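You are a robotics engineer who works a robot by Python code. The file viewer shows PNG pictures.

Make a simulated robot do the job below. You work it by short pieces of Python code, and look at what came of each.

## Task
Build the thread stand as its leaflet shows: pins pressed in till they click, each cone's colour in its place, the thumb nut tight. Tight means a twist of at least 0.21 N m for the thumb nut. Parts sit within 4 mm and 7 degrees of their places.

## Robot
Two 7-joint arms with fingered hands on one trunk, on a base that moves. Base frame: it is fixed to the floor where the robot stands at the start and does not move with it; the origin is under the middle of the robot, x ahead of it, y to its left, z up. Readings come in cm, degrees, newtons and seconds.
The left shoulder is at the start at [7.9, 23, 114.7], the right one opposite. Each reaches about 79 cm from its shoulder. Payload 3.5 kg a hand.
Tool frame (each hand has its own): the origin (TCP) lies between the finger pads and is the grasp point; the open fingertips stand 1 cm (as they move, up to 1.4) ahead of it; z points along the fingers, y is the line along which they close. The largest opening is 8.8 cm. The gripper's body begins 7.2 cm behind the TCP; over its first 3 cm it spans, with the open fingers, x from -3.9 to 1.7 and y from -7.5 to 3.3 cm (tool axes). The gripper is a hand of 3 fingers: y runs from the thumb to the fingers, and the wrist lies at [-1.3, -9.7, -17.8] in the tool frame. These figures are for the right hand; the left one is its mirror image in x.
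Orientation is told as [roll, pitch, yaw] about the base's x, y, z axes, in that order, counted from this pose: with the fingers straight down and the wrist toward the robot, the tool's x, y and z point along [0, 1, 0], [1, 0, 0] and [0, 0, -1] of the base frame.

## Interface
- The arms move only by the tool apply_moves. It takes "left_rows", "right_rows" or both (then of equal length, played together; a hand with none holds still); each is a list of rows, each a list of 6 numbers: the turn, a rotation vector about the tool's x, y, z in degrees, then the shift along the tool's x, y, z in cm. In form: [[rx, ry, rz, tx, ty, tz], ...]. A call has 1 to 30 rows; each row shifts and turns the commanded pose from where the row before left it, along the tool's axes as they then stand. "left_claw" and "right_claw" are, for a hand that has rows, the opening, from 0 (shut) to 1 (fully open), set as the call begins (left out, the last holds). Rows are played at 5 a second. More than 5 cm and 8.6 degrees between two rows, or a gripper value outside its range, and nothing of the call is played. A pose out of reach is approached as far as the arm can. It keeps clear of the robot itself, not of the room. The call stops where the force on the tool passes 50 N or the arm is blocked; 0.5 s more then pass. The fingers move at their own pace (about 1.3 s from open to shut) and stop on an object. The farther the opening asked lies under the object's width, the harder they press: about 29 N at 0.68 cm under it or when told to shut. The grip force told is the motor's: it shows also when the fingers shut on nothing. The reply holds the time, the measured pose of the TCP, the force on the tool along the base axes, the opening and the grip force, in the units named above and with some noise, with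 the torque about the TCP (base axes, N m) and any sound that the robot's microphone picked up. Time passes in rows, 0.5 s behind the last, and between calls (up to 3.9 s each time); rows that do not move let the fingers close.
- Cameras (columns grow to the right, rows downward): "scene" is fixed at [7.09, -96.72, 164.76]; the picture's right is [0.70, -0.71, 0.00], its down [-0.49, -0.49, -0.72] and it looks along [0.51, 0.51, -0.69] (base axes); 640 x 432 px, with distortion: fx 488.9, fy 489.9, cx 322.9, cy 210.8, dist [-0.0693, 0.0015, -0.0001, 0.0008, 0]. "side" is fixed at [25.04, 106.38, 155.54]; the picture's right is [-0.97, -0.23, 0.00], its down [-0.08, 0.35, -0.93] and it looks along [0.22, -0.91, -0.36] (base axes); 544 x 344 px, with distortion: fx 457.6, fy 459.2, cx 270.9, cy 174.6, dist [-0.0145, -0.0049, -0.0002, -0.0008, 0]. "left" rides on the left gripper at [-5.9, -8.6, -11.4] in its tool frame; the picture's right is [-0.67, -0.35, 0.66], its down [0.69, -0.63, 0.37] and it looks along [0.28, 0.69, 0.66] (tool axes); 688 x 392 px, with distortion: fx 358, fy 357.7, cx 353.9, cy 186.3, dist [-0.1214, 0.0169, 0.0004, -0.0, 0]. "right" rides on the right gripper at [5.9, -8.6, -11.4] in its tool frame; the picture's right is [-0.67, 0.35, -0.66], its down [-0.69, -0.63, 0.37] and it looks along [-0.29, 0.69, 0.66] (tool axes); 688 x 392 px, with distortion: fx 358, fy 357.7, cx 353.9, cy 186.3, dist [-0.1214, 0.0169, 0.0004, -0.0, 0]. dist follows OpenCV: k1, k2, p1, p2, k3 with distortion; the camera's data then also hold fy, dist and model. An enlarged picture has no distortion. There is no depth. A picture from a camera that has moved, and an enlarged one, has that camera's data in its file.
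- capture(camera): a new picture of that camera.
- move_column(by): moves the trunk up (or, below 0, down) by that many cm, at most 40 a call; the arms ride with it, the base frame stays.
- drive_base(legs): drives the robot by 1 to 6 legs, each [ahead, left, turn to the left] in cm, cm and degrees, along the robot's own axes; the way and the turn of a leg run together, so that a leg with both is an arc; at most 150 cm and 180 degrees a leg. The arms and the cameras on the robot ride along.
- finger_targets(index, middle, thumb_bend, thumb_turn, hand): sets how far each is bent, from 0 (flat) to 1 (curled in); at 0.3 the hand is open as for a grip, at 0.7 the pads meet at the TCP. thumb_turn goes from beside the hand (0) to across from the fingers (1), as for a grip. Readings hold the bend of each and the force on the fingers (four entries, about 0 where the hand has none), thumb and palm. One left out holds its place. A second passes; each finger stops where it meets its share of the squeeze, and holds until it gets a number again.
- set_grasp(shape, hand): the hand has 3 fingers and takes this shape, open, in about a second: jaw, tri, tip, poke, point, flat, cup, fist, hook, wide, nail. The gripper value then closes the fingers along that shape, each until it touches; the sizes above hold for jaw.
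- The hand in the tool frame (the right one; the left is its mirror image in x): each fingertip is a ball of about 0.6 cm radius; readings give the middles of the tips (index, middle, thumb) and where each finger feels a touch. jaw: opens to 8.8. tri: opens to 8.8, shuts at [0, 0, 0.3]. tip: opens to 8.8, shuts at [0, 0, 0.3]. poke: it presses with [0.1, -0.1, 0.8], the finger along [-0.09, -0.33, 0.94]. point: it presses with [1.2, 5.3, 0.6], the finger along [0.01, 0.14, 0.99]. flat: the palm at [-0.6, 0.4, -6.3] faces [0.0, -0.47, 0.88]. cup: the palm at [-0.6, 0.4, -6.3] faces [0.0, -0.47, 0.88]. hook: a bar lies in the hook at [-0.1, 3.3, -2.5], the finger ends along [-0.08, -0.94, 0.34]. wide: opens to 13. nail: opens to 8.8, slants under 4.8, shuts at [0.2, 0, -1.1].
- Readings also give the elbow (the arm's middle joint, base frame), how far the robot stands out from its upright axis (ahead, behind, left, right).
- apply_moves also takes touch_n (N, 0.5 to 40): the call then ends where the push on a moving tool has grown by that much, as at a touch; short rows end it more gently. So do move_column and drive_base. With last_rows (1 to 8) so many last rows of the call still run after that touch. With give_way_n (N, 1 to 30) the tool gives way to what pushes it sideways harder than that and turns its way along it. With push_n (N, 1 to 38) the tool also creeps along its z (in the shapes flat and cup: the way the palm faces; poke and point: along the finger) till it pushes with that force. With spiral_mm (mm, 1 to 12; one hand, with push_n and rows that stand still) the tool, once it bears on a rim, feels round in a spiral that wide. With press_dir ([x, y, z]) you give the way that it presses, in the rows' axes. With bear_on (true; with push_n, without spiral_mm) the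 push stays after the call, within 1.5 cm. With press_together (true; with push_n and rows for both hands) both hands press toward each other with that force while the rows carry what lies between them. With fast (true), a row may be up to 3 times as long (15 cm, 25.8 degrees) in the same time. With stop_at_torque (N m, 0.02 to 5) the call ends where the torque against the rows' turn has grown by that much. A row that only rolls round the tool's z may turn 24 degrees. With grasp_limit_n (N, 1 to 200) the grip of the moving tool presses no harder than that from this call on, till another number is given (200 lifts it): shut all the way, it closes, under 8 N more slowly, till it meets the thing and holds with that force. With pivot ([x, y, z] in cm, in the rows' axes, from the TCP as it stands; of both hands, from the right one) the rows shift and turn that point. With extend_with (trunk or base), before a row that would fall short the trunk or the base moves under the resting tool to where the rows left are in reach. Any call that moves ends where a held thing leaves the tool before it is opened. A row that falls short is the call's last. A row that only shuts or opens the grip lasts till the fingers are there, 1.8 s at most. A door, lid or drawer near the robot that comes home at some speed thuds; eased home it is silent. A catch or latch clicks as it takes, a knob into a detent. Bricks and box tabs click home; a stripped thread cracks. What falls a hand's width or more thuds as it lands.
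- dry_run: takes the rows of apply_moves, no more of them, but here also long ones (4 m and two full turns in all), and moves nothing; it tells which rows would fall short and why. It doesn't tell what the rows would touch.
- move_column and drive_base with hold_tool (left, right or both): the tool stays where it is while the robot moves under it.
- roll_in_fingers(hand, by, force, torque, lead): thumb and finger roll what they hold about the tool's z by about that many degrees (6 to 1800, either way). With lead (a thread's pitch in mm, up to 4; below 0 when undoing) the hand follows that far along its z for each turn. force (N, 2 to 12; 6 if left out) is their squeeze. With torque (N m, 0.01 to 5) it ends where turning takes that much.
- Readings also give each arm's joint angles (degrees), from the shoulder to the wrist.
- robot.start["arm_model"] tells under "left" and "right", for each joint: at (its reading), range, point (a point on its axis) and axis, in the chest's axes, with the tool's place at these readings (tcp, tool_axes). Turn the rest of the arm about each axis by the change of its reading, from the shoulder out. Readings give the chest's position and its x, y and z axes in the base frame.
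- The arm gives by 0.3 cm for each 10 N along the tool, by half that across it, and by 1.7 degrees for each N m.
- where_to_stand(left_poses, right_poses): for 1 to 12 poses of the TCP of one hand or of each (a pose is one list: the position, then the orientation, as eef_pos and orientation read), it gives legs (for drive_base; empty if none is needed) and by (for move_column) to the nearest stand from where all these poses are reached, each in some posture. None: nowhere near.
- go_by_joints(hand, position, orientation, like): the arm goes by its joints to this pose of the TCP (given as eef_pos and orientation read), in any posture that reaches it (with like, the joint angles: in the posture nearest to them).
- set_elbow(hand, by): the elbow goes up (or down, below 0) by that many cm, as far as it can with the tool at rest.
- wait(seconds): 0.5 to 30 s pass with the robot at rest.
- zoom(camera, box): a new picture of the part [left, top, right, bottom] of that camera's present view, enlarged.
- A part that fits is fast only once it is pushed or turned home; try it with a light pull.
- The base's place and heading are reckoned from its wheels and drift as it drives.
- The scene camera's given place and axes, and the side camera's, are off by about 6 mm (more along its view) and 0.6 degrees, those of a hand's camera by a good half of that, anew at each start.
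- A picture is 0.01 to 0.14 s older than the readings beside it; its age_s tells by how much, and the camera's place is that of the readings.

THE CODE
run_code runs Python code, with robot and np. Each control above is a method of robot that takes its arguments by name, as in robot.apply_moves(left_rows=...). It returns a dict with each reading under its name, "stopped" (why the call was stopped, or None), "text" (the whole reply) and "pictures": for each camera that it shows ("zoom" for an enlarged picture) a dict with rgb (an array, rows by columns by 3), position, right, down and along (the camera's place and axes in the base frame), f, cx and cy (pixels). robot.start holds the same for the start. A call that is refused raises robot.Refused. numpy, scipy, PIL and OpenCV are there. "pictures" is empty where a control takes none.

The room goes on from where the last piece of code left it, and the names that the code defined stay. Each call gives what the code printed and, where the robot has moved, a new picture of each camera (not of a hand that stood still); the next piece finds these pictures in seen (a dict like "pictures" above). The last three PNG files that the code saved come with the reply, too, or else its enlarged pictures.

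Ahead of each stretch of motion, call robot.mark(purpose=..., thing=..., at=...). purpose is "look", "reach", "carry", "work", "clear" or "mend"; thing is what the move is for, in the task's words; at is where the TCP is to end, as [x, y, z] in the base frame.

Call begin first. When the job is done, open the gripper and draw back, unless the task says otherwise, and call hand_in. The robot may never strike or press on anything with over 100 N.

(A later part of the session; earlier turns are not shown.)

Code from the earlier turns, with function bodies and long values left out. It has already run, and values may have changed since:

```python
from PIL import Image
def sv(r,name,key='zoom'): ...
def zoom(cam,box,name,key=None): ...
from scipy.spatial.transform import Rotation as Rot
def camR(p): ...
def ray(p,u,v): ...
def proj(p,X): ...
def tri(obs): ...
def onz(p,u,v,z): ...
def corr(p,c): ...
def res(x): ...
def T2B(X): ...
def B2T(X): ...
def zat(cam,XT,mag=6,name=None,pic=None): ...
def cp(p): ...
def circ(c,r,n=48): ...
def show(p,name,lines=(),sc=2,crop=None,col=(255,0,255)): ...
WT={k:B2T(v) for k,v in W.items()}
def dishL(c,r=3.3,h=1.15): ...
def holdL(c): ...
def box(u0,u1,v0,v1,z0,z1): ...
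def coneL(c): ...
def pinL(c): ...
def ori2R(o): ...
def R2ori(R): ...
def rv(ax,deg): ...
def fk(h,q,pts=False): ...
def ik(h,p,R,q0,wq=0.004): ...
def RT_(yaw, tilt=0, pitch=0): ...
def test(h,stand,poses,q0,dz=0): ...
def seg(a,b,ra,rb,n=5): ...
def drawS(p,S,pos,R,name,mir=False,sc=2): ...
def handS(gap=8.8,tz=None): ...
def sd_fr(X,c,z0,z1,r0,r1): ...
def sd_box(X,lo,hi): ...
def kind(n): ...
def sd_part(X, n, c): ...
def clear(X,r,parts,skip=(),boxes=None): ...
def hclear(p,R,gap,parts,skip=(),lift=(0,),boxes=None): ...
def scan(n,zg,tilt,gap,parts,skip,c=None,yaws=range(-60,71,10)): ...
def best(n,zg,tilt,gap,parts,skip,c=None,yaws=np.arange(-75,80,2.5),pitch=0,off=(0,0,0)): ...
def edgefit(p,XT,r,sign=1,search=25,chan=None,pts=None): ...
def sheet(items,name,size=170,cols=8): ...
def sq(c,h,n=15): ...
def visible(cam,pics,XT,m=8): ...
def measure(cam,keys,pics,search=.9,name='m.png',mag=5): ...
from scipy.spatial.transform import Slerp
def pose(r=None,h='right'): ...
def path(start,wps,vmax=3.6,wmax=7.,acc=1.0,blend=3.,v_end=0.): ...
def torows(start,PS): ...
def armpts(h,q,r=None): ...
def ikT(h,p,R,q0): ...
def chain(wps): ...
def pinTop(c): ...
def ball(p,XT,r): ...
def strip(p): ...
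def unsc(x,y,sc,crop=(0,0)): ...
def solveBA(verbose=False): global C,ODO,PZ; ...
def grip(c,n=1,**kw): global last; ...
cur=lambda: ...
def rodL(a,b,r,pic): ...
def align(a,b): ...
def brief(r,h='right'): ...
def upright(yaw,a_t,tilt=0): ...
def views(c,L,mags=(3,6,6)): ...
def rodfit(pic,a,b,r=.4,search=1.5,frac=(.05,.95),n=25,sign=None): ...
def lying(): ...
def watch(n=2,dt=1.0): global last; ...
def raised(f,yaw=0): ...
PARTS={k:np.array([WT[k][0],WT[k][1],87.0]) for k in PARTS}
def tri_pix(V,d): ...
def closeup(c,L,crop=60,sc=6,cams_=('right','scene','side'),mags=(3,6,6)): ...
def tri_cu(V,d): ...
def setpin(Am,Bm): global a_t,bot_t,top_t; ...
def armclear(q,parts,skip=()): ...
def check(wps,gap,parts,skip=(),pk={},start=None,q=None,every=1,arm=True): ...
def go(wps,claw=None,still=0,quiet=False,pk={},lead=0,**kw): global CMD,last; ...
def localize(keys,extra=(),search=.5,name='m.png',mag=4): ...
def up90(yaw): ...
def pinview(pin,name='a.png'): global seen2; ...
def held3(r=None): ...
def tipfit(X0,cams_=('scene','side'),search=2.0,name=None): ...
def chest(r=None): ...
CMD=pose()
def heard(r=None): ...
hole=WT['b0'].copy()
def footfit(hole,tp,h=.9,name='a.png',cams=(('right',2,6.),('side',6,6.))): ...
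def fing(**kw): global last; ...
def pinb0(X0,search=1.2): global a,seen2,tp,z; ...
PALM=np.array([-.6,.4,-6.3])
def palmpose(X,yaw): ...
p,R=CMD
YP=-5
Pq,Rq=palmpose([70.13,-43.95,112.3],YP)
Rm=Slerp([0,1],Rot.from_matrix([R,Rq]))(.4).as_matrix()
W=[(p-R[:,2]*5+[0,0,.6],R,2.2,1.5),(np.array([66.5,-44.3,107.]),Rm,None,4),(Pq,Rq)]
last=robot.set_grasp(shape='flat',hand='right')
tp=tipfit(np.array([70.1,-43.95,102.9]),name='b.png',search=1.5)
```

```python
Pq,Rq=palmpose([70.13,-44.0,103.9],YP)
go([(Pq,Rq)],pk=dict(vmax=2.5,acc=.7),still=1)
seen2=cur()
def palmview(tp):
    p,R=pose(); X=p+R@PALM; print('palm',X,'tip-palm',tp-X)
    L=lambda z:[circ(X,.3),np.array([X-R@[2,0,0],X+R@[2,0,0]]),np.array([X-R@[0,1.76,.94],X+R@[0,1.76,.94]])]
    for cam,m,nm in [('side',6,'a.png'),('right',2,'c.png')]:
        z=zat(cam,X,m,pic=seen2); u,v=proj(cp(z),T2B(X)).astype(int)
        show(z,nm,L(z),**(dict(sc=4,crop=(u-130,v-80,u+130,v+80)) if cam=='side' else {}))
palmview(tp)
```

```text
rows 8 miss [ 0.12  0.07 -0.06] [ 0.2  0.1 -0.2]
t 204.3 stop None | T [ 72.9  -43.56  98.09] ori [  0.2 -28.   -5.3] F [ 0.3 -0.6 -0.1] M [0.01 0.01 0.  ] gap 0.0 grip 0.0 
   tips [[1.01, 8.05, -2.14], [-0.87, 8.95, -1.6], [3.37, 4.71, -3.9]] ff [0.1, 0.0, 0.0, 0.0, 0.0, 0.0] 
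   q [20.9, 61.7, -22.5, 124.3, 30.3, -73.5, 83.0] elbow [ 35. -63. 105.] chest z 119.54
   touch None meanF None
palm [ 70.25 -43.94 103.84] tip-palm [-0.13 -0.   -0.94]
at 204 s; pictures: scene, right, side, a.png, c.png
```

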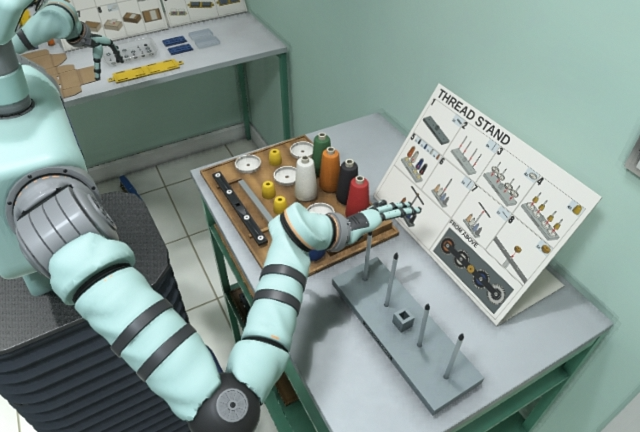

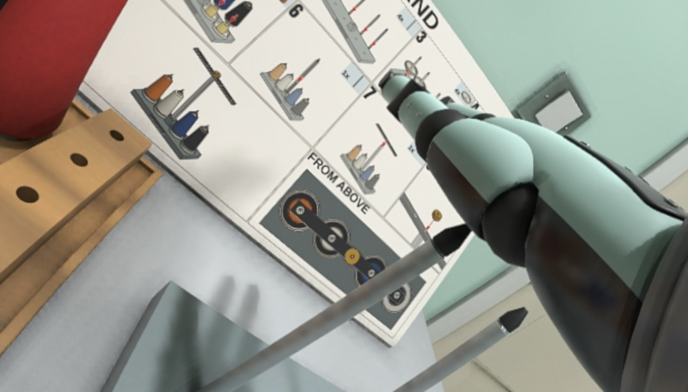

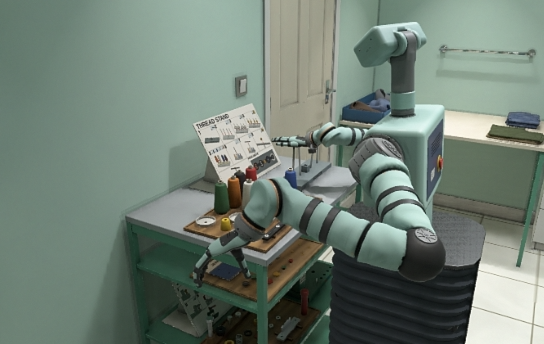

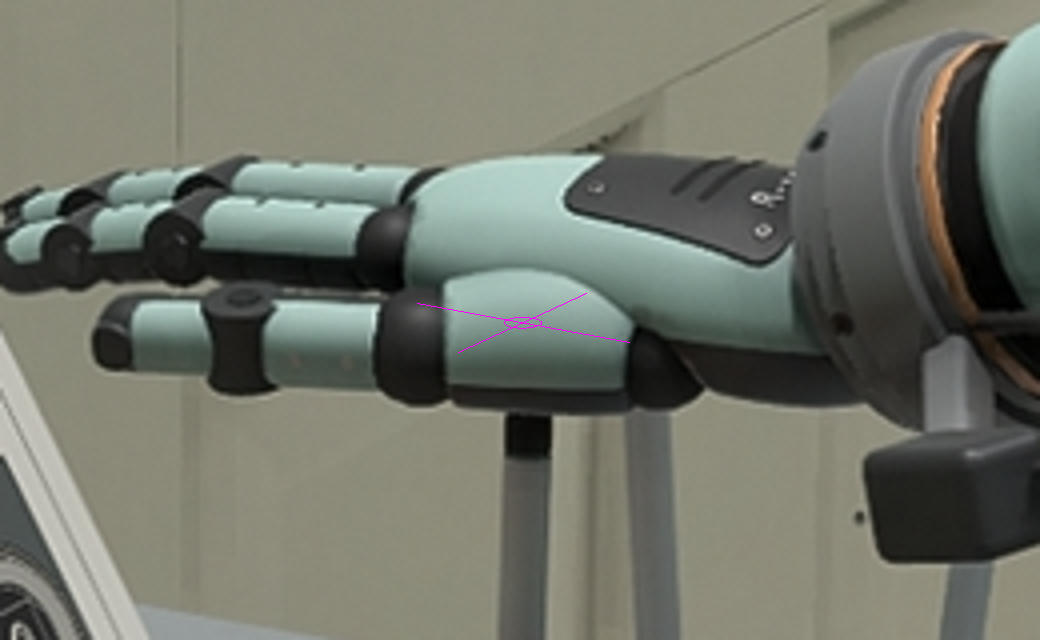

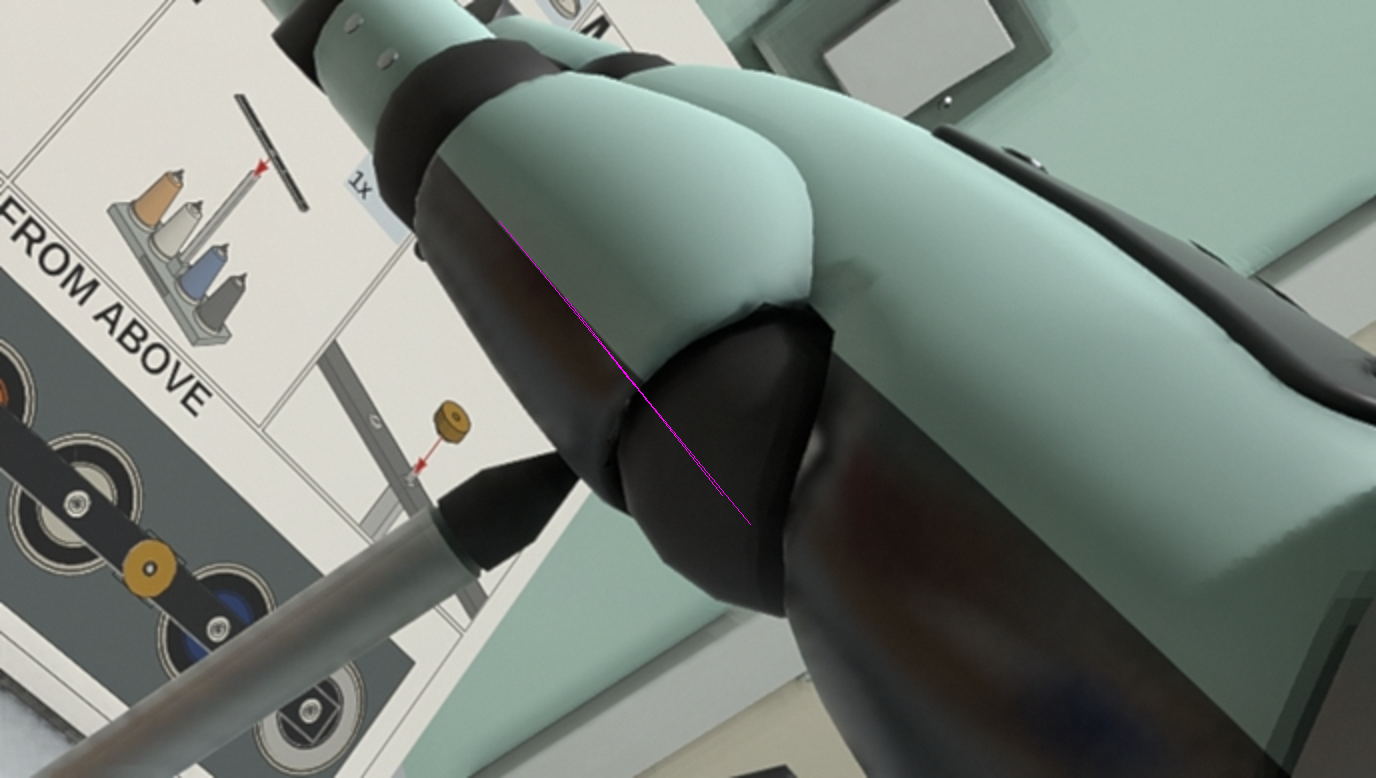

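```python
p,R=CMD
robot.mark(purpose='work',thing='pin in the first hole',at=list(T2B(p+[0,0,-2.3])))
go([(p+[-.05,0,-.7],R,.5,.2),(p+[-.03,.08,-1.75],R,.22)],pk=dict(acc=.3),still=1,touch_n=8); heard()
seen2=cur(); p,R=pose(); print('palm',p+R@PALM)
def shaft(hole,name='a.png'):
    ims=[]
    for cam in ('scene','side'):
        z=zat(cam,hole+[0,0,9],6,pic=seen2); u,v=proj(cp(z),T2B(hole+[0,0,8])).astype(int); k=200 if cam=='scene' else 140
        ims.append(show(z,None,rodL(hole,hole+[0,0,12.2],.4,z)+[circ(hole+[0,0,12.2],.4)],sc=330/k,crop=(u-k,v-k,u+k,v+k)))
    S=Image.new('RGB',(1320,660)); S.paste(ims[0],(0,0)); S.paste(ims[1],(660,0)); S.save(name)
shaft(hole)
```

```text
rows 8 miss [-0.04  0.04 -0.03] [ 0.1  0.1 -0.1]
t 206.4 stop None | T [ 72.75 -43.49  96.36] ori [  0.2 -28.   -5.3] F [0.8 0.  1.4] M [0.01 0.01 0.03] gap 0.0 grip 0.0 
   tips [[1.01, 8.05, -2.14], [-0.87, 8.95, -1.6], [3.37, 4.71, -3.9]] ff [0.0, 0.0, 0.1, 0.1, 0.1, 0.7] 
   q [20.1, 61.0, -24.4, 123.0, 26.9, -71.4, 83.8] elbow [ 35. -62. 105.] chest z 119.5
   touch None meanF None
[]
palm [ 70.1  -43.87 102.11]
at 206 s; pictures: scene, right, side, a.png
```

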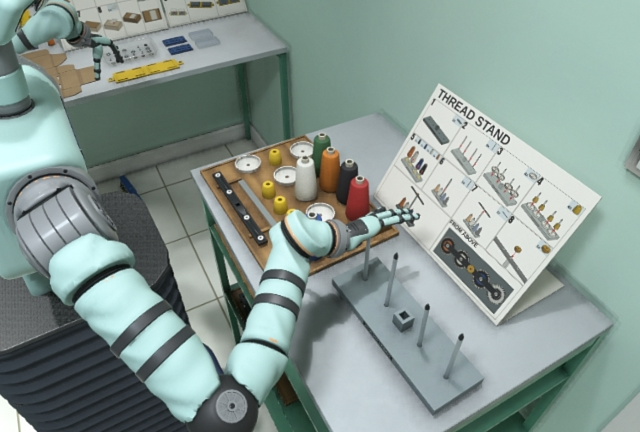

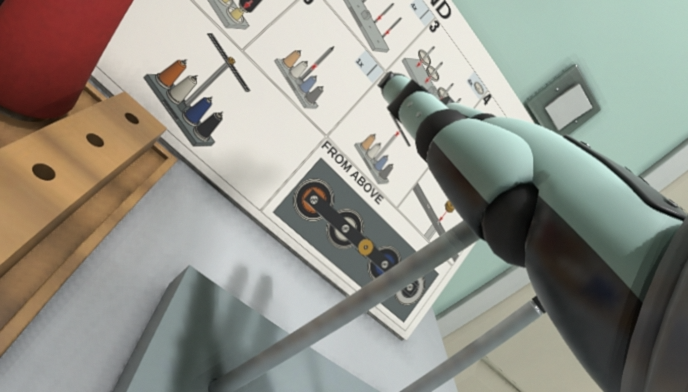

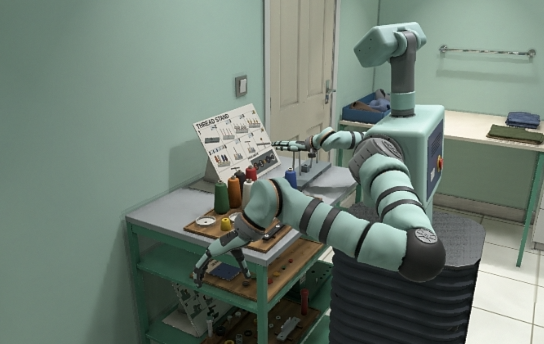

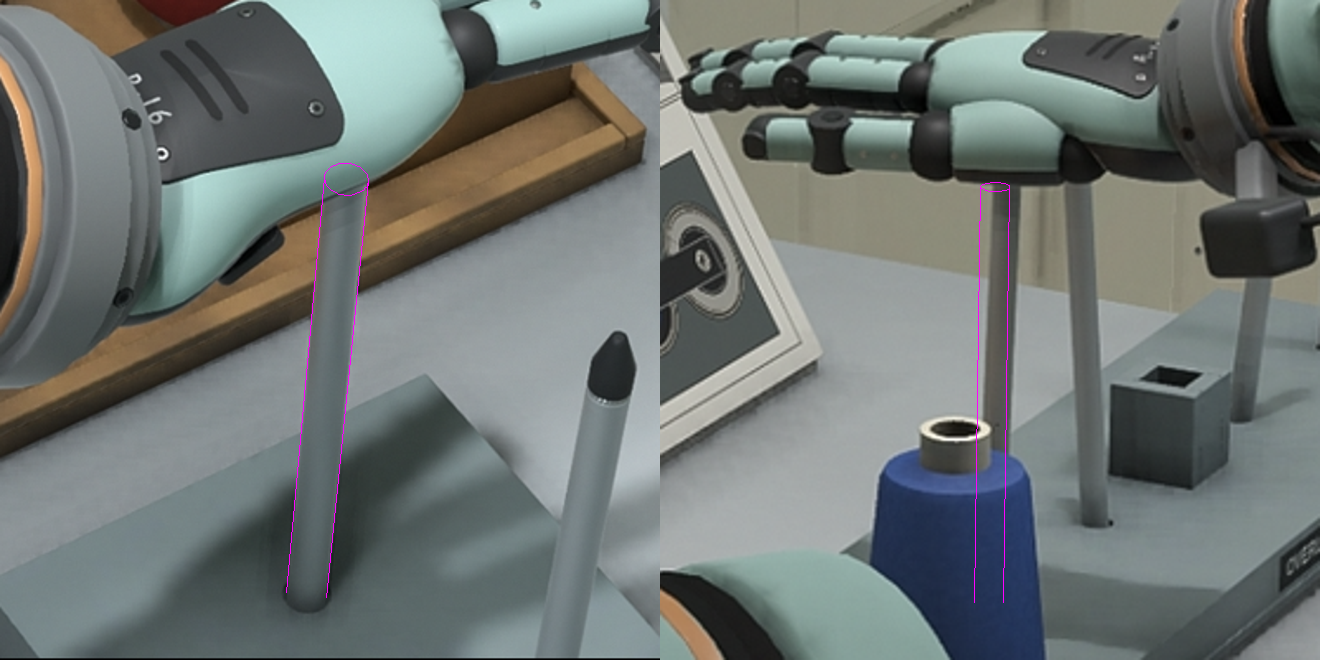

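```python
p,R=CMD
go([(p+[.17,.22,-.7],R,.28,.2),(p+[.17,.22,-1.75],R,.25)],pk=dict(acc=.3),still=1,touch_n=22); heard()
seen2=cur(); p,R=pose(); print('palm',p+R@PALM)
shaft(hole)
```

```text
rows 8 miss [-0.1  -0.01  0.4 ] [-0.3  0.1  0.4]
t 208.2 stop None | T [ 72.85 -43.32  95.03] ori [ -0.3 -28.   -4.6] F [-0.2  0.3 11.1] M [-0.07  0.34 -0.02] gap 0.0 grip 0.1 
   tips [[1.01, 8.05, -2.14], [-0.87, 8.95, -1.6], [3.37, 4.71, -3.9]] ff [0.0, 0.1, 0.0, 0.1, 0.0, 11.1] 
   q [19.6, 59.7, -25.6, 121.3, 24.1, -69.3, 82.9] elbow [ 35. -62. 104.] chest z 119.51
   >> heard: snap
   touch None meanF None
['heard: snap']
palm [ 70.2  -43.67 100.78]
at 208 s; pictures: scene, right, side, a.png
```

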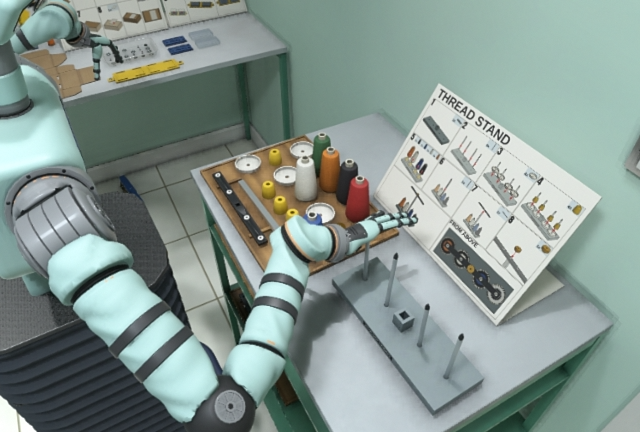

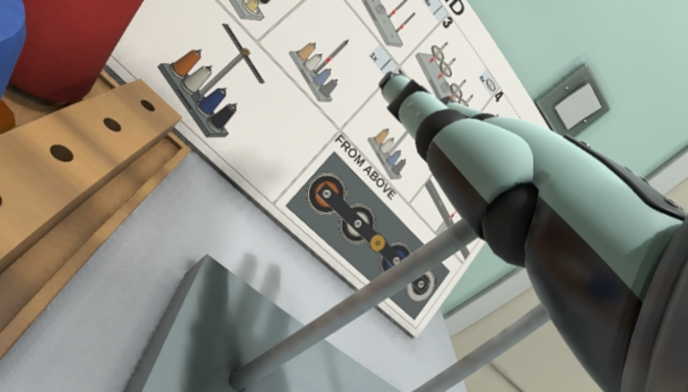

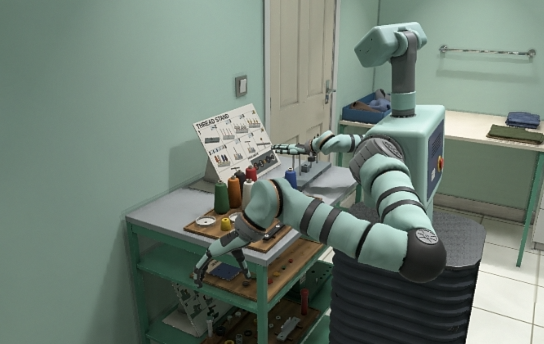

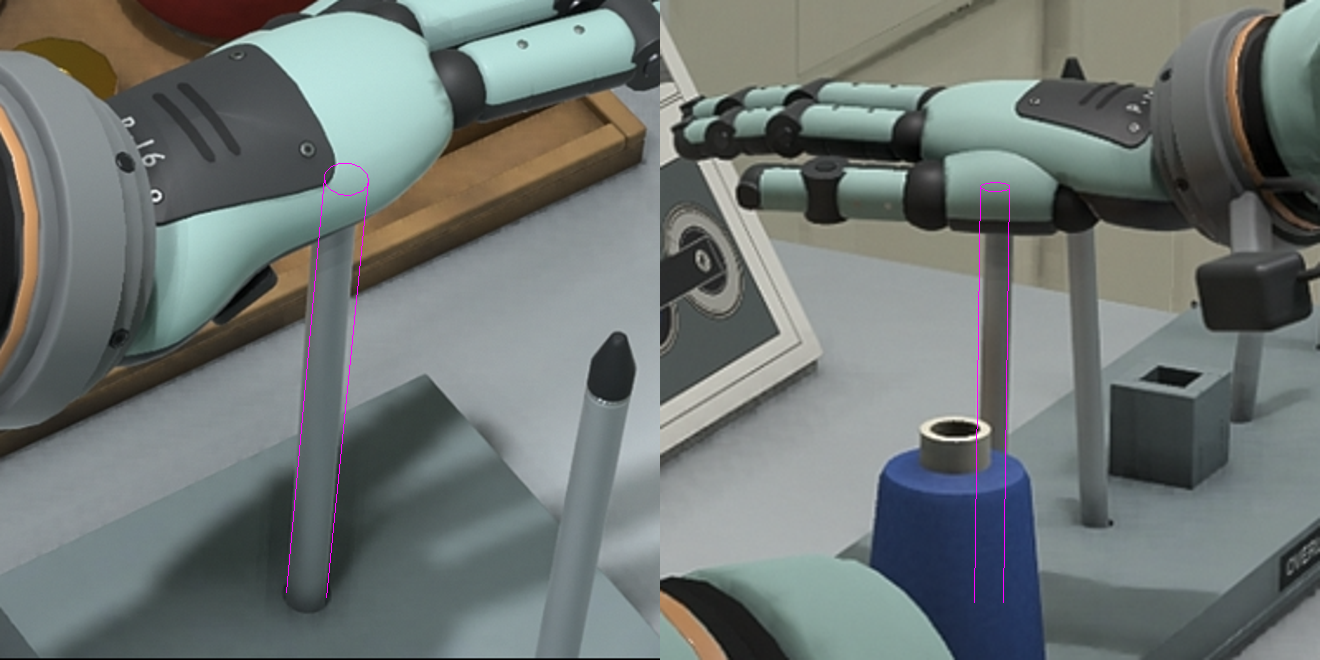

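```python
def palmpress(tipX,hole,name,lift=104.3):
    global seen2
    p,R=CMD; X=p+R@PALM; PP=lambda X:palmpose(X,YP)
    robot.mark(purpose='reach',thing=name,at=list(T2B(PP([tipX[0],tipX[1],101.7])[0])))
    go([(*PP([X[0],X[1]-.3,lift]),1.8,1.2),(*PP([tipX[0],tipX[1]+.3,lift]),2.2,1.3),(*PP([tipX[0],tipX[1],tipX[2]-.25]),1.)],pk=dict(acc=.7),touch_n=6)
    robot.mark(purpose='work',thing=name,at=list(T2B(PP([hole[0],hole[1],100.8])[0])))
    go([(*PP([tipX[0],tipX[1],tipX[2]-.85]),.3,.1),(*PP([hole[0]+.05,hole[1],101.2]),.4,.15),(*PP([hole[0]+.05,hole[1],100.33]),.25)],pk=dict(acc=.3),still=1,touch_n=22); heard()
    seen2=cur(); p,R=pose(); print('palm',p+R@PALM); shaft(hole)
palmpress(np.array([71.31,-50.35,102.31]),WT['b1'],'pin in the second hole')
```

```text
rows 10 miss [ 0.08 -0.12 -0.02] [-0.2 -0.1  0.4]
t 213.3 stop None | T [ 74.05 -50.1   96.29] ori [ -0.2 -28.2  -4.6] F [-0.2  0.3  0.3] M [0.   0.   0.01] gap 0.0 grip 0.1 
   tips [[1.01, 8.05, -2.14], [-0.87, 8.95, -1.6], [3.37, 4.71, -3.9]] ff [0.0, 0.1, 0.0, 0.1, 0.0, 0.1] 
   q [15.1, 68.4, -19.5, 115.8, 27.5, -55.0, 77.4] elbow [ 32. -65. 108.] chest z 119.59
   touch None meanF None
rows 10 miss [-0.17  0.14  0.3 ] [ 0.1  0.1 -0. ]
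t 215.4 stop None | T [ 72.77 -50.31  94.88] ori [  0.1 -28.   -5.1] F [0.5 0.1 9.5] M [ 0.02  0.26 -0.01] gap 0.0 grip 0.0 
   tips [[1.01, 8.05, -2.14], [-0.87, 8.95, -1.6], [3.37, 4.71, -3.9]] ff [0.1, 0.0, 0.0, 0.1, 0.0, 12.2] 
   q [12.2, 68.1, -19.3, 116.4, 24.5, -53.7, 79.0] elbow [ 31. -64. 108.] chest z 119.65
   >> heard: snap
   touch None meanF None
['heard: snap']
palm [ 70.12 -50.69 100.63]
at 215 s; pictures: scene, right, side, a.png
```

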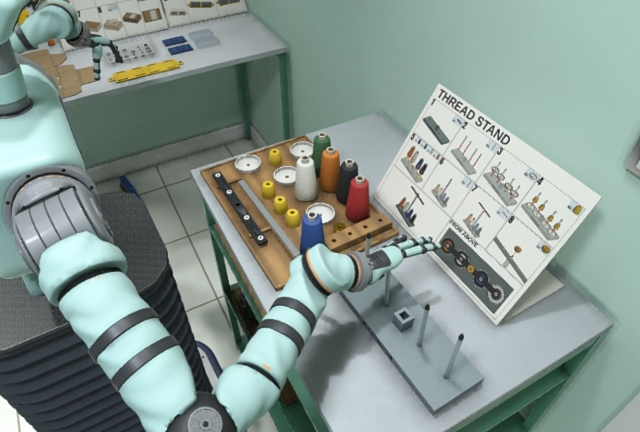

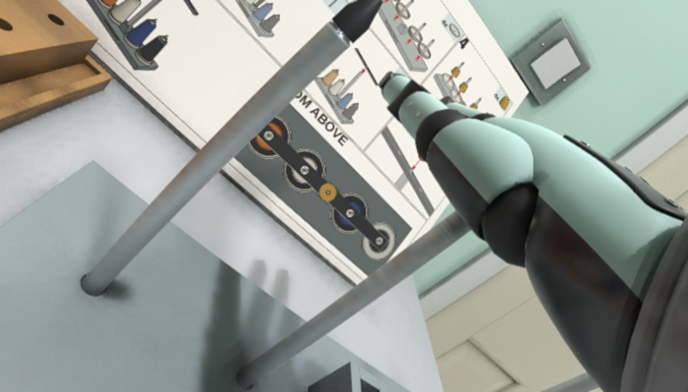

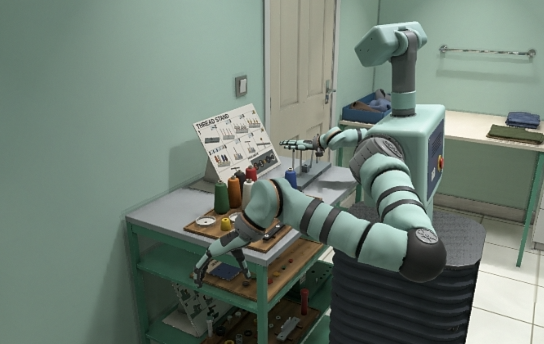

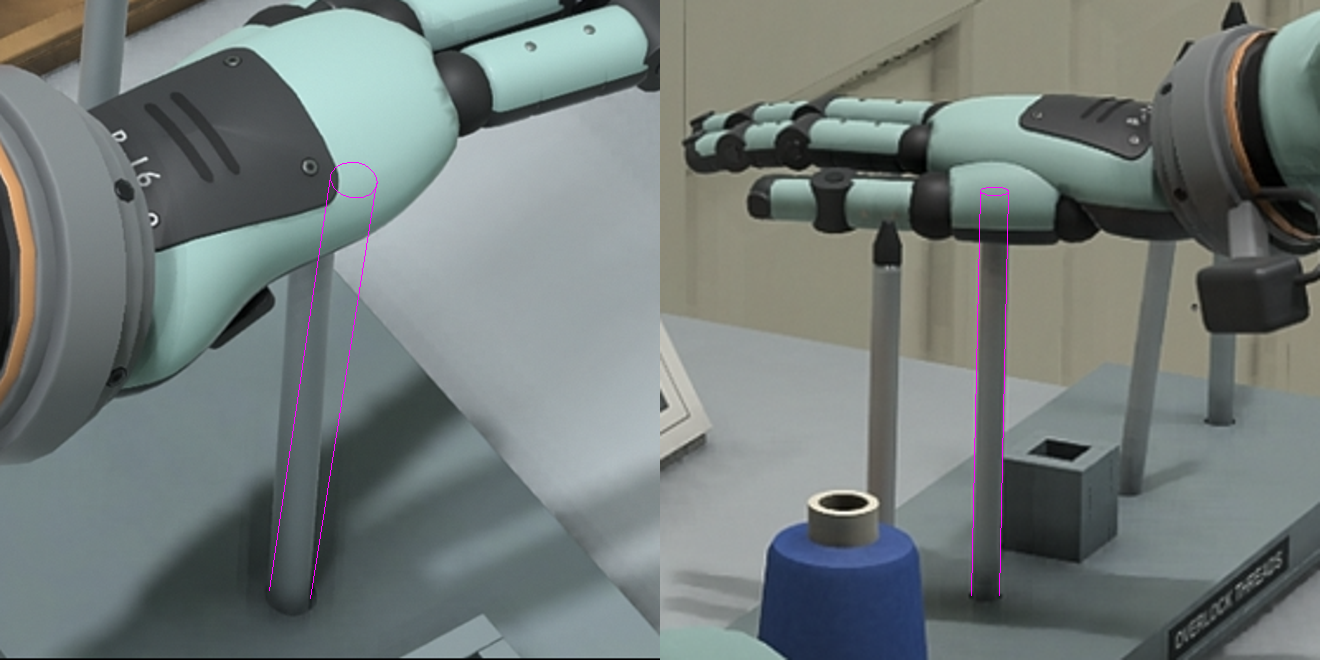

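```python
p,R=CMD; X=p+R@PALM; PP=lambda X:palmpose(X,YP)
robot.mark(purpose='reach',thing='pin in the third hole',at=list(T2B(PP([68.6,-61.6,101.7])[0])))
go([(*PP([X[0],X[1]-.2,104.3]),1.8,1.2),(*PP([69.8,-55,104.8]),2.2)],pk=dict(acc=.7))
seen2=cur()
t0=tipfit(np.array([70.2,-43.6,101.8]),name='b.png',search=.8)
def pinaxis(hole,top=10.,name='a.png',cams=('scene','side'),lo=5.):
    A=[];b=[];ims=[]; X=hole+[0,0,13.4]
    for cam in cams:
        z=zat(cam,hole+[0,0,7],6,pic=seen2); o_,N,bs=rodfit(z,hole+[0,0,lo],hole+[0,0,top],search=1.3)
        off_=lambda h:(o_-hole-[0,0,h])@N
        A.append(N[:2]); b.append([off_(0),off_(13.4)]); u,v=proj(cp(z),T2B(hole+[0,0,8])).astype(int); k=200 if cam=='scene' else 140
        ims.append(show(z,None,rodL(hole+N*off_(0),X+N*off_(13.4),.4,z)+[np.array([hole,X])],sc=330/k,crop=(u-k,v-k,u+k,v+k)))
    S=Image.new('RGB',(1320,660)); S.paste(ims[0],(0,0)); S.paste(ims[1],(660,0)); S.save(name)
    d=np.linalg.solve(np.array(A),np.array(b)); print('foot off',d[:,0],'tip off',d[:,1]); return d[:,1]
pinaxis(WT['b1'],lo=2,top=9)
```

```text
rows 7 miss [ 0.11 -0.05 -0.23] [ 0.1 -0.1 -0.2]
t 217.2 stop None | T [ 72.57 -54.68  98.82] ori [  0.1 -28.2  -5.3] F [ 0.7 -0.   0.2] M [-0.   -0.02  0.03] gap 0.0 grip 0.0 
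   tips [[1.01, 8.05, -2.14], [-0.87, 8.95, -1.6], [3.37, 4.71, -3.9]] ff [0.1, 0.0, 0.0, 0.0, 0.0, 0.1] 
   q [8.0, 78.2, -12.7, 115.8, 32.0, -46.9, 76.9] elbow [ 29. -67. 113.] chest z 119.58
   touch None meanF None
  tip [ 70.11 -43.64 101.78] [0.01 0.01]
foot off [ 0.02 -0.08] tip off [-0.24  0.57]
at 217 s; pictures: scene, right, side, b.png, a.png
```

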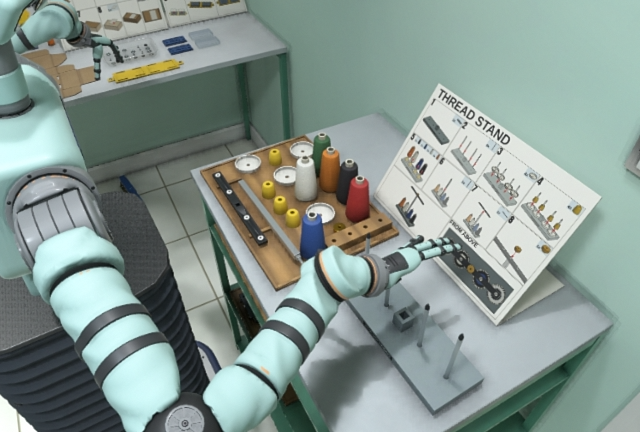

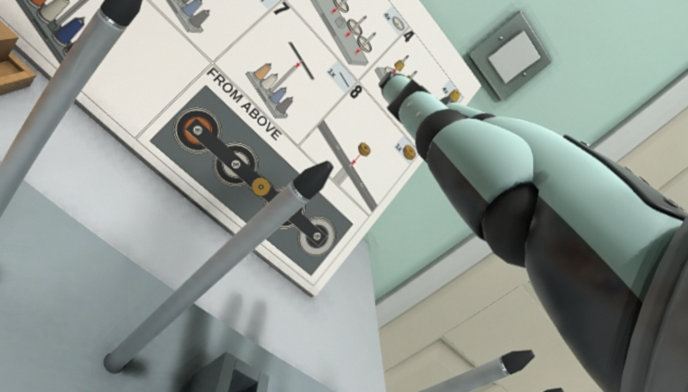

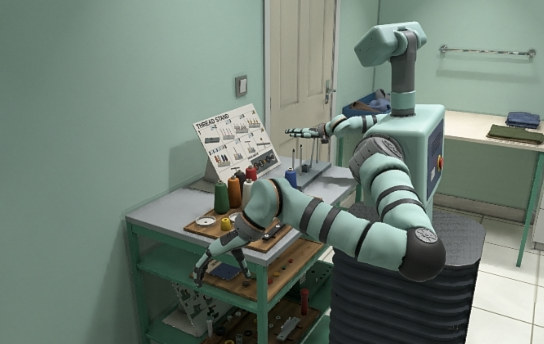

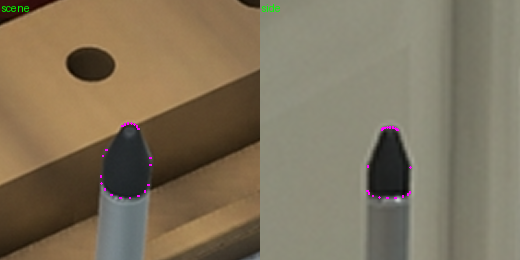

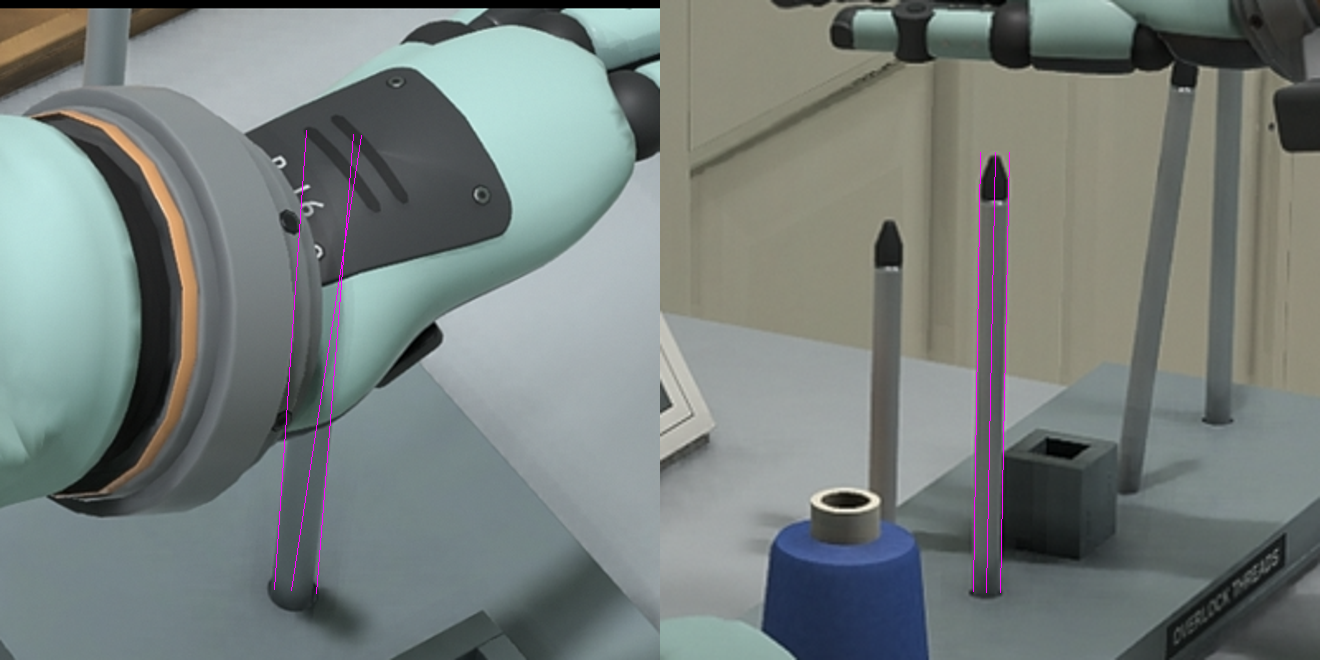

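```python
tipX=np.array([68.58,-61.62,102.35]); hole=WT['b2']; rel=np.array([-.1,.42,0])
c0=tipX-rel; c1=hole-rel
go([(*PP([c0[0],c0[1]+.3,104.3]),2.2,1.3),(*PP([c0[0],c0[1],102.0]),1.)],pk=dict(acc=.7),touch_n=6)
robot.mark(purpose='work',thing='pin in the third hole',at=list(T2B(PP([c1[0],c1[1],100.8])[0])))
go([(*PP([c0[0],c0[1],101.38]),.3,.1),(*PP([c1[0],c1[1],101.33]),.4)],pk=dict(acc=.3),still=1,touch_n=7); heard()
seen2=cur(); p,R=pose(); print('palm',p+R@PALM); d=pinaxis(hole,lo=3,top=9)
```

```text
rows 8 miss [-0.07 -0.05  0.01] [ 0.2 -0.2 -0.2]
t 221.1 stop None | T [ 71.27 -61.72  96.26] ori [  0.2 -28.3  -5.3] F [-0.3  0.6  2.2] M [-0.01  0.04  0.03] gap 0.0 grip 0.0 
   tips [[1.01, 8.05, -2.14], [-0.87, 8.95, -1.6], [3.37, 4.71, -3.9]] ff [0.0, 0.0, 0.0, 0.0, 0.1, 2.3] 
   q [-1.4, 81.8, -9.2, 106.1, 27.1, -28.5, 72.6] elbow [ 27. -68. 114.] chest z 119.49
   touch None meanF None
rows 8 miss [ 0.13  0.04 -0.12] [ 0.1 -0.1 -0.1]
t 223.1 stop None | T [ 73.15 -60.83  95.46] ori [  0.1 -28.2  -5.2] F [0.6 0.6 4.4] M [0.   0.11 0.02] gap 0.0 grip 0.2 
   tips [[1.01, 8.05, -2.14], [-0.87, 8.95, -1.6], [3.37, 4.71, -3.9]] ff [0.0, 0.1, 0.0, 0.1, 0.0, 5.8] 
   q [5.2, 79.4, -14.2, 103.8, 28.4, -30.3, 70.6] elbow [ 29. -67. 113.] chest z 119.48
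   touch None meanF None
[]
palm [ 70.48 -61.21 101.2 ]
foot off [0.01 0.03] tip off [-0.14  0.23]
at 223 s; pictures: scene, right, side, a.png
```

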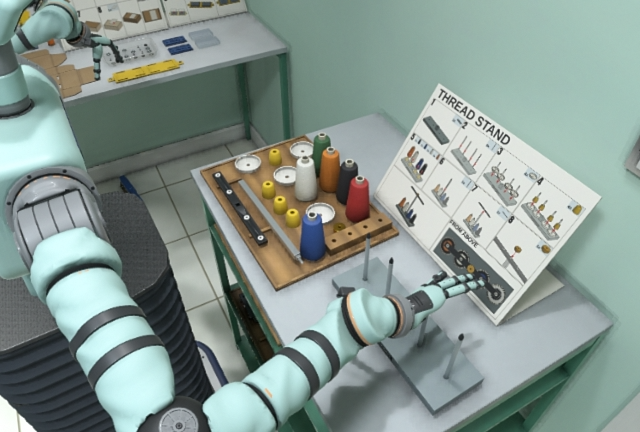

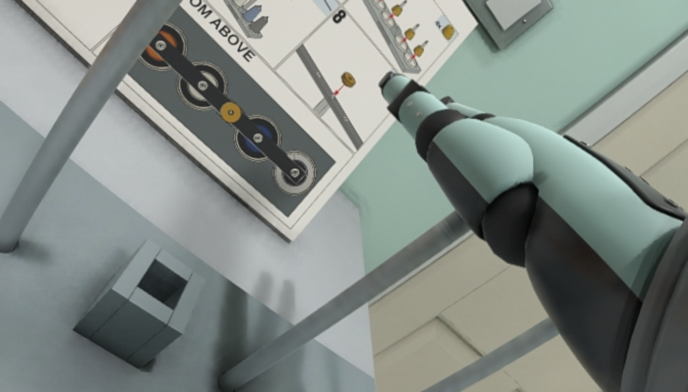

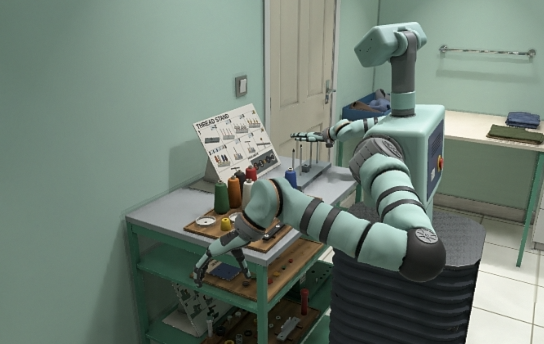

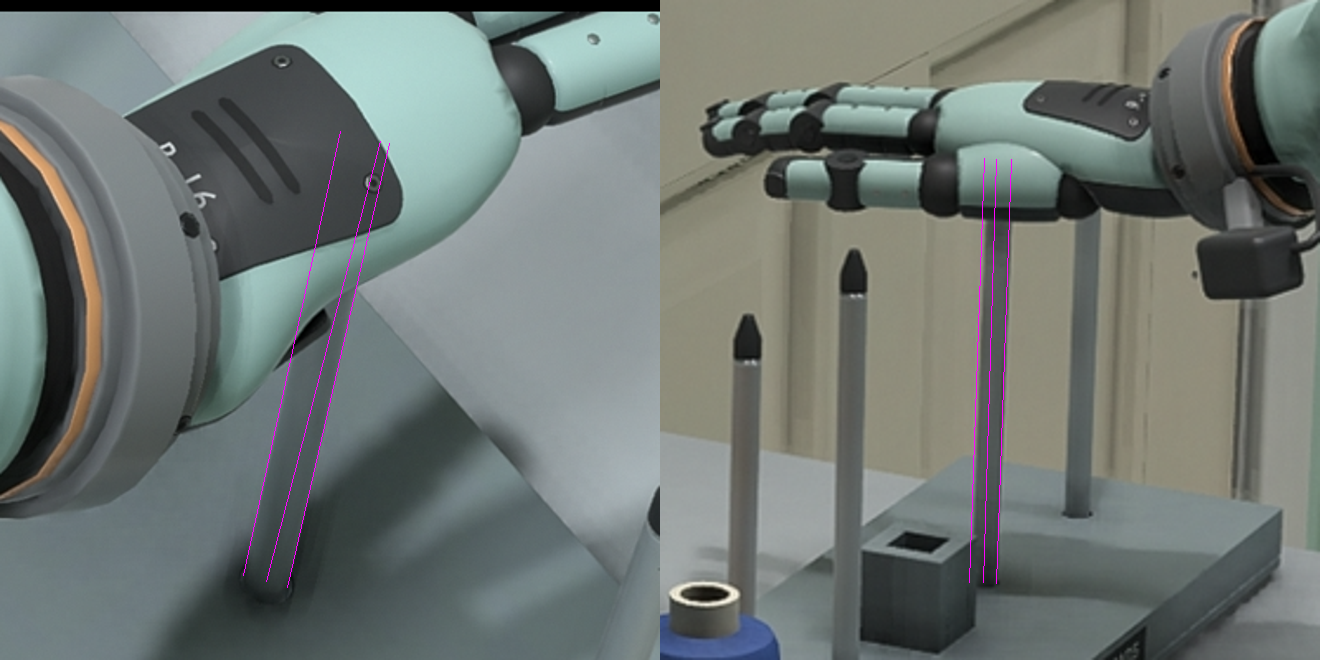

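```python
p,R=CMD
go([(p+[.17,-.25,-.1],R,.2,.05),(p+[.2,-.28,-1.0],R,.22)],pk=dict(acc=.3),still=1,touch_n=20); heard()
seen2=cur(); p,R=pose(); print('palm',p+R@PALM); d=pinaxis(hole,lo=3,top=9)
t1=tipfit(np.array([70.0,-50.25,101.8]),name='b.png',search=.8)
```

```text
rows 7 miss [-0.01 -0.08  0.34] [-0.   0.2 -0. ]
t 224.7 stop None | T [ 73.24 -61.22  94.89] ori [  0.  -27.9  -5.1] F [ 0.1 -0.7  9.6] M [0.02 0.3  0.01] gap 0.0 grip 0.1 
   tips [[1.01, 8.05, -2.14], [-0.87, 8.95, -1.6], [3.37, 4.71, -3.9]] ff [0.0, 0.1, 0.1, 0.1, 0.0, 12.2] 
   q [6.0, 78.7, -15.3, 102.4, 28.2, -29.5, 69.6] elbow [ 29. -67. 113.] chest z 119.6
   >> heard: snap
   touch None meanF None
['heard: snap']
palm [ 70.6  -61.59 100.64]
foot off [ 0.02 -0.03] tip off [0.02 0.05]
  tip [ 70.12 -50.53 101.77] [0.01 0.01]
at 225 s; pictures: scene, right, side, a.png, b.png
```

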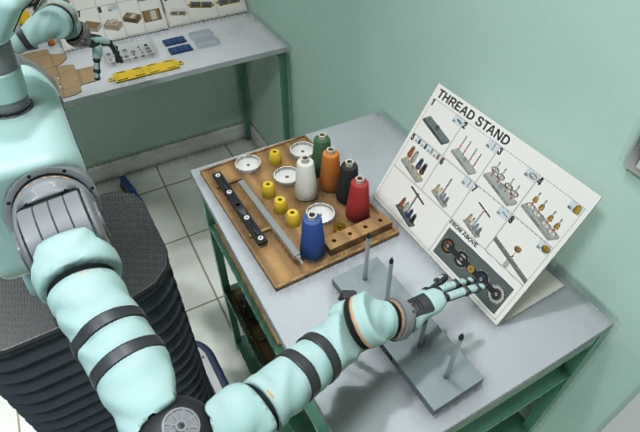

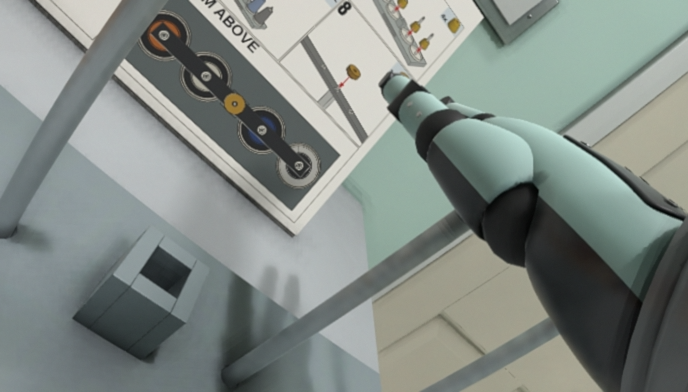

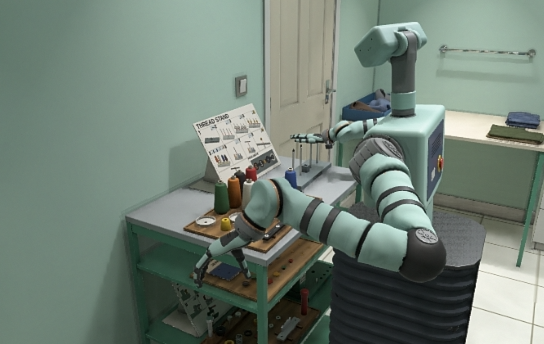

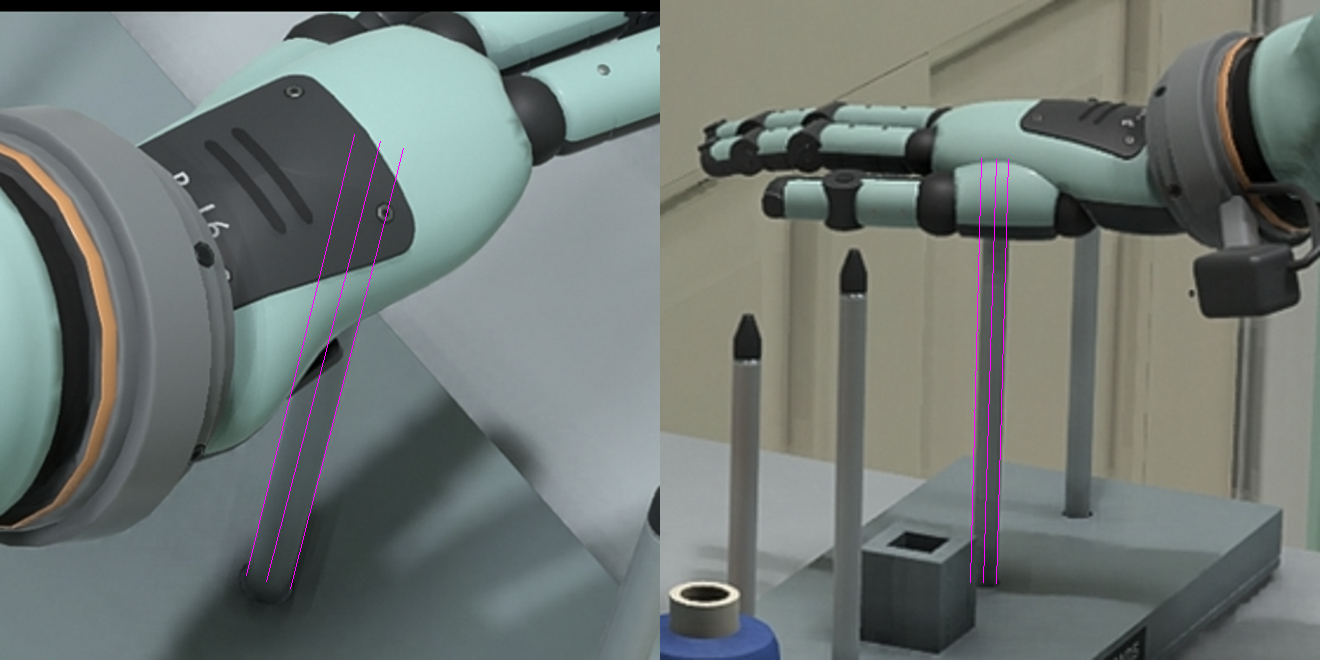

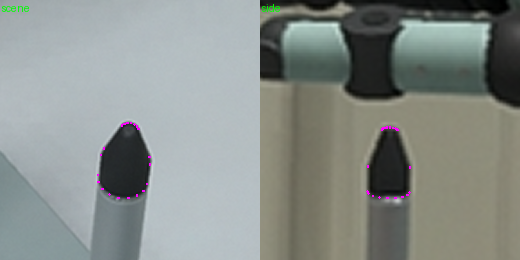

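```python
TIP={'b0':t0,'b1':t1,'b2':np.array([70.28,-60.8,101.78]),'b3':np.array([70.26,-68.1,101.8])}
for k in TIP: PARTS['pinB'+k[1]]=np.array([TIP[k][0],TIP[k][1],86.95])
for n in ['dishA','dishB','dishC','dishD']:
    for gap in (7.3,8.0):
        print(gap,end=' '); best(n,88.25,10,gap,PARTS,(n,),off=(-.2,0,.3))
for k in TIP:
    for tl in (19,21):
        print(k,tl,' '.join('%d:%.1f%s'%((y,)+(lambda a:(a[0],a[1][-2:]))(hclear(np.array([*TIP[k][:2],90.2])-RT_(y,tl)@np.array([-.2,0,1.]),RT_(y,tl),7.,PARTS,('plate',),(0,2,4,6,9,12)))) for y in range(-45,31,5)))
z=zat('side',np.array([70,-3,88.]),6,pic=seen2); show(z,'a.png')
z=zat('scene',np.array([70,-3,88.]),6,pic=seen2); show(z,'b.png')
```

```text
7.3 dishA tilt 10 -75:0.03(nut) -48:0.51(red) -35:0.45(red) 8:0.51(h0) 50:0.70(white)
8.0 dishA tilt 10 -75:-0.18(nut) -50:0.37(red) -35:0.19(red) 8:0.26(black) 50:0.63(white)
7.3 dishB tilt 10 -75:-0.07(white) -38:1.13(green) -20:0.90(green) 22:1.00(h2) 78:-0.74(white)
8.0 dishB tilt 10 -38:0.94(green) 20:0.73(h2) 78:-0.74(white)
7.3 dishC tilt 10 -75:-0.05(rimL) -72:-0.05(rimL) -70:-0.05(rimL) -68:-0.05(rimL) -65:-0.05(rimL) -35:0.46(h3) -18:0.31(h3) 22:0.89(rimL) 75:-0.21(rimL) 78:-0.21(rimL)
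8.0 dishC tilt 10 -75:0.07(rimL) -38:0.31(rimL) -18:0.05(h3) 22:0.81(rimL) 78:-0.13(rimL)
7.3 dishD tilt 10 -72:1.06(rimL) -35:0.03(rimF) -15:-0.21(rimF) -12:-0.21(rimF) 10:-0.20(rimF) 30:-0.21(rimF) 32:-0.21(rimF) 52:0.02(rimF) 78:0.25(green)
8.0 dishD tilt 10 -70:0.84(rimL) 8:0.04(rimF) 55:-0.00(green) 78:0.25(green)
b0 19 -45:0.7B0 -40:0.7B0 -35:0.7B0 -30:0.7B0 -25:0.7B0 -20:0.7B0 -15:0.7B0 -10:0.7B0 -5:0.7B0 0:0.7B0 5:0.5B1 10:0.2B1 15:-0.1B1 20:-0.5B1 25:-0.9B1 30:-1.2B1
b0 21 -45:0.7B1 -40:0.8B1 -35:0.9B1 -30:0.9B1 -25:1.0B1 -20:1.0B0 -15:0.9B1 -10:0.9B1 -5:0.7B1 0:0.5B1 5:0.2B1 10:-0.0B1 15:-0.4B1 20:-0.7B1 25:-1.2B1 30:-1.3B1
b1 19 -45:0.2et -40:0.6et -35:0.7B1 -30:0.7B1 -25:0.7B1 -20:0.7B1 -15:0.7B1 -10:0.7B1 -5:0.7B1 0:0.7B1 5:0.7B1 10:0.7B1 15:0.7B1 20:0.7B1 25:0.4B2 30:-0.3B2
b1 21 -45:0.2et -40:0.5et -35:0.9et -30:1.0B1 -25:1.0B1 -20:1.0B1 -15:1.0B1 -10:1.0B1 -5:1.0B1 0:1.0B1 5:1.0B1 10:1.0B1 15:1.0B1 20:0.7B2 25:0.1B2 30:-0.7B2
b2 19 -45:0.7B2 -40:0.7B2 -35:0.7B2 -30:0.7B2 -25:0.7B2 -20:0.7B2 -15:0.7B2 -10:0.7B2 -5:0.7B2 0:0.7B2 5:0.7B2 10:0.6B3 15:0.2B3 20:-0.2B3 25:-0.6B3 30:-1.1B3
b2 21 -45:1.0B2 -40:1.0B2 -35:1.0B2 -30:1.0B2 -25:1.0B2 -20:1.0B2 -15:1.0B2 -10:1.0B2 -5:1.0B2 0:0.9B3 5:0.6B3 10:0.3B3 15:-0.0B3 20:-0.5B3 25:-0.9B3 30:-1.4B3
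b3 19 -45:0.7B3 -40:0.7B3 -35:0.7B3 -30:0.7B3 -25:0.7B3 -20:0.7B3 -15:0.7B3 -10:0.7B3 -5:0.7B3 0:0.7B3 5:0.7B3 10:0.7B3 15:0.7B3 20:0.7B3 25:0.7B3 30:0.7B3
b3 21 -45:1.0B3 -40:1.0B3 -35:1.0B3 -30:1.0B3 -25:1.0B3 -20:1.0B3 -15:1.0B3 -10:1.0B3 -5:1.0B3 0:1.0B3 5:1.0B3 10:1.0B3 15:1.0B3 20:1.0B3 25:1.0B3 30:1.0B3
at 225 s; pictures: a.png, b.png
```

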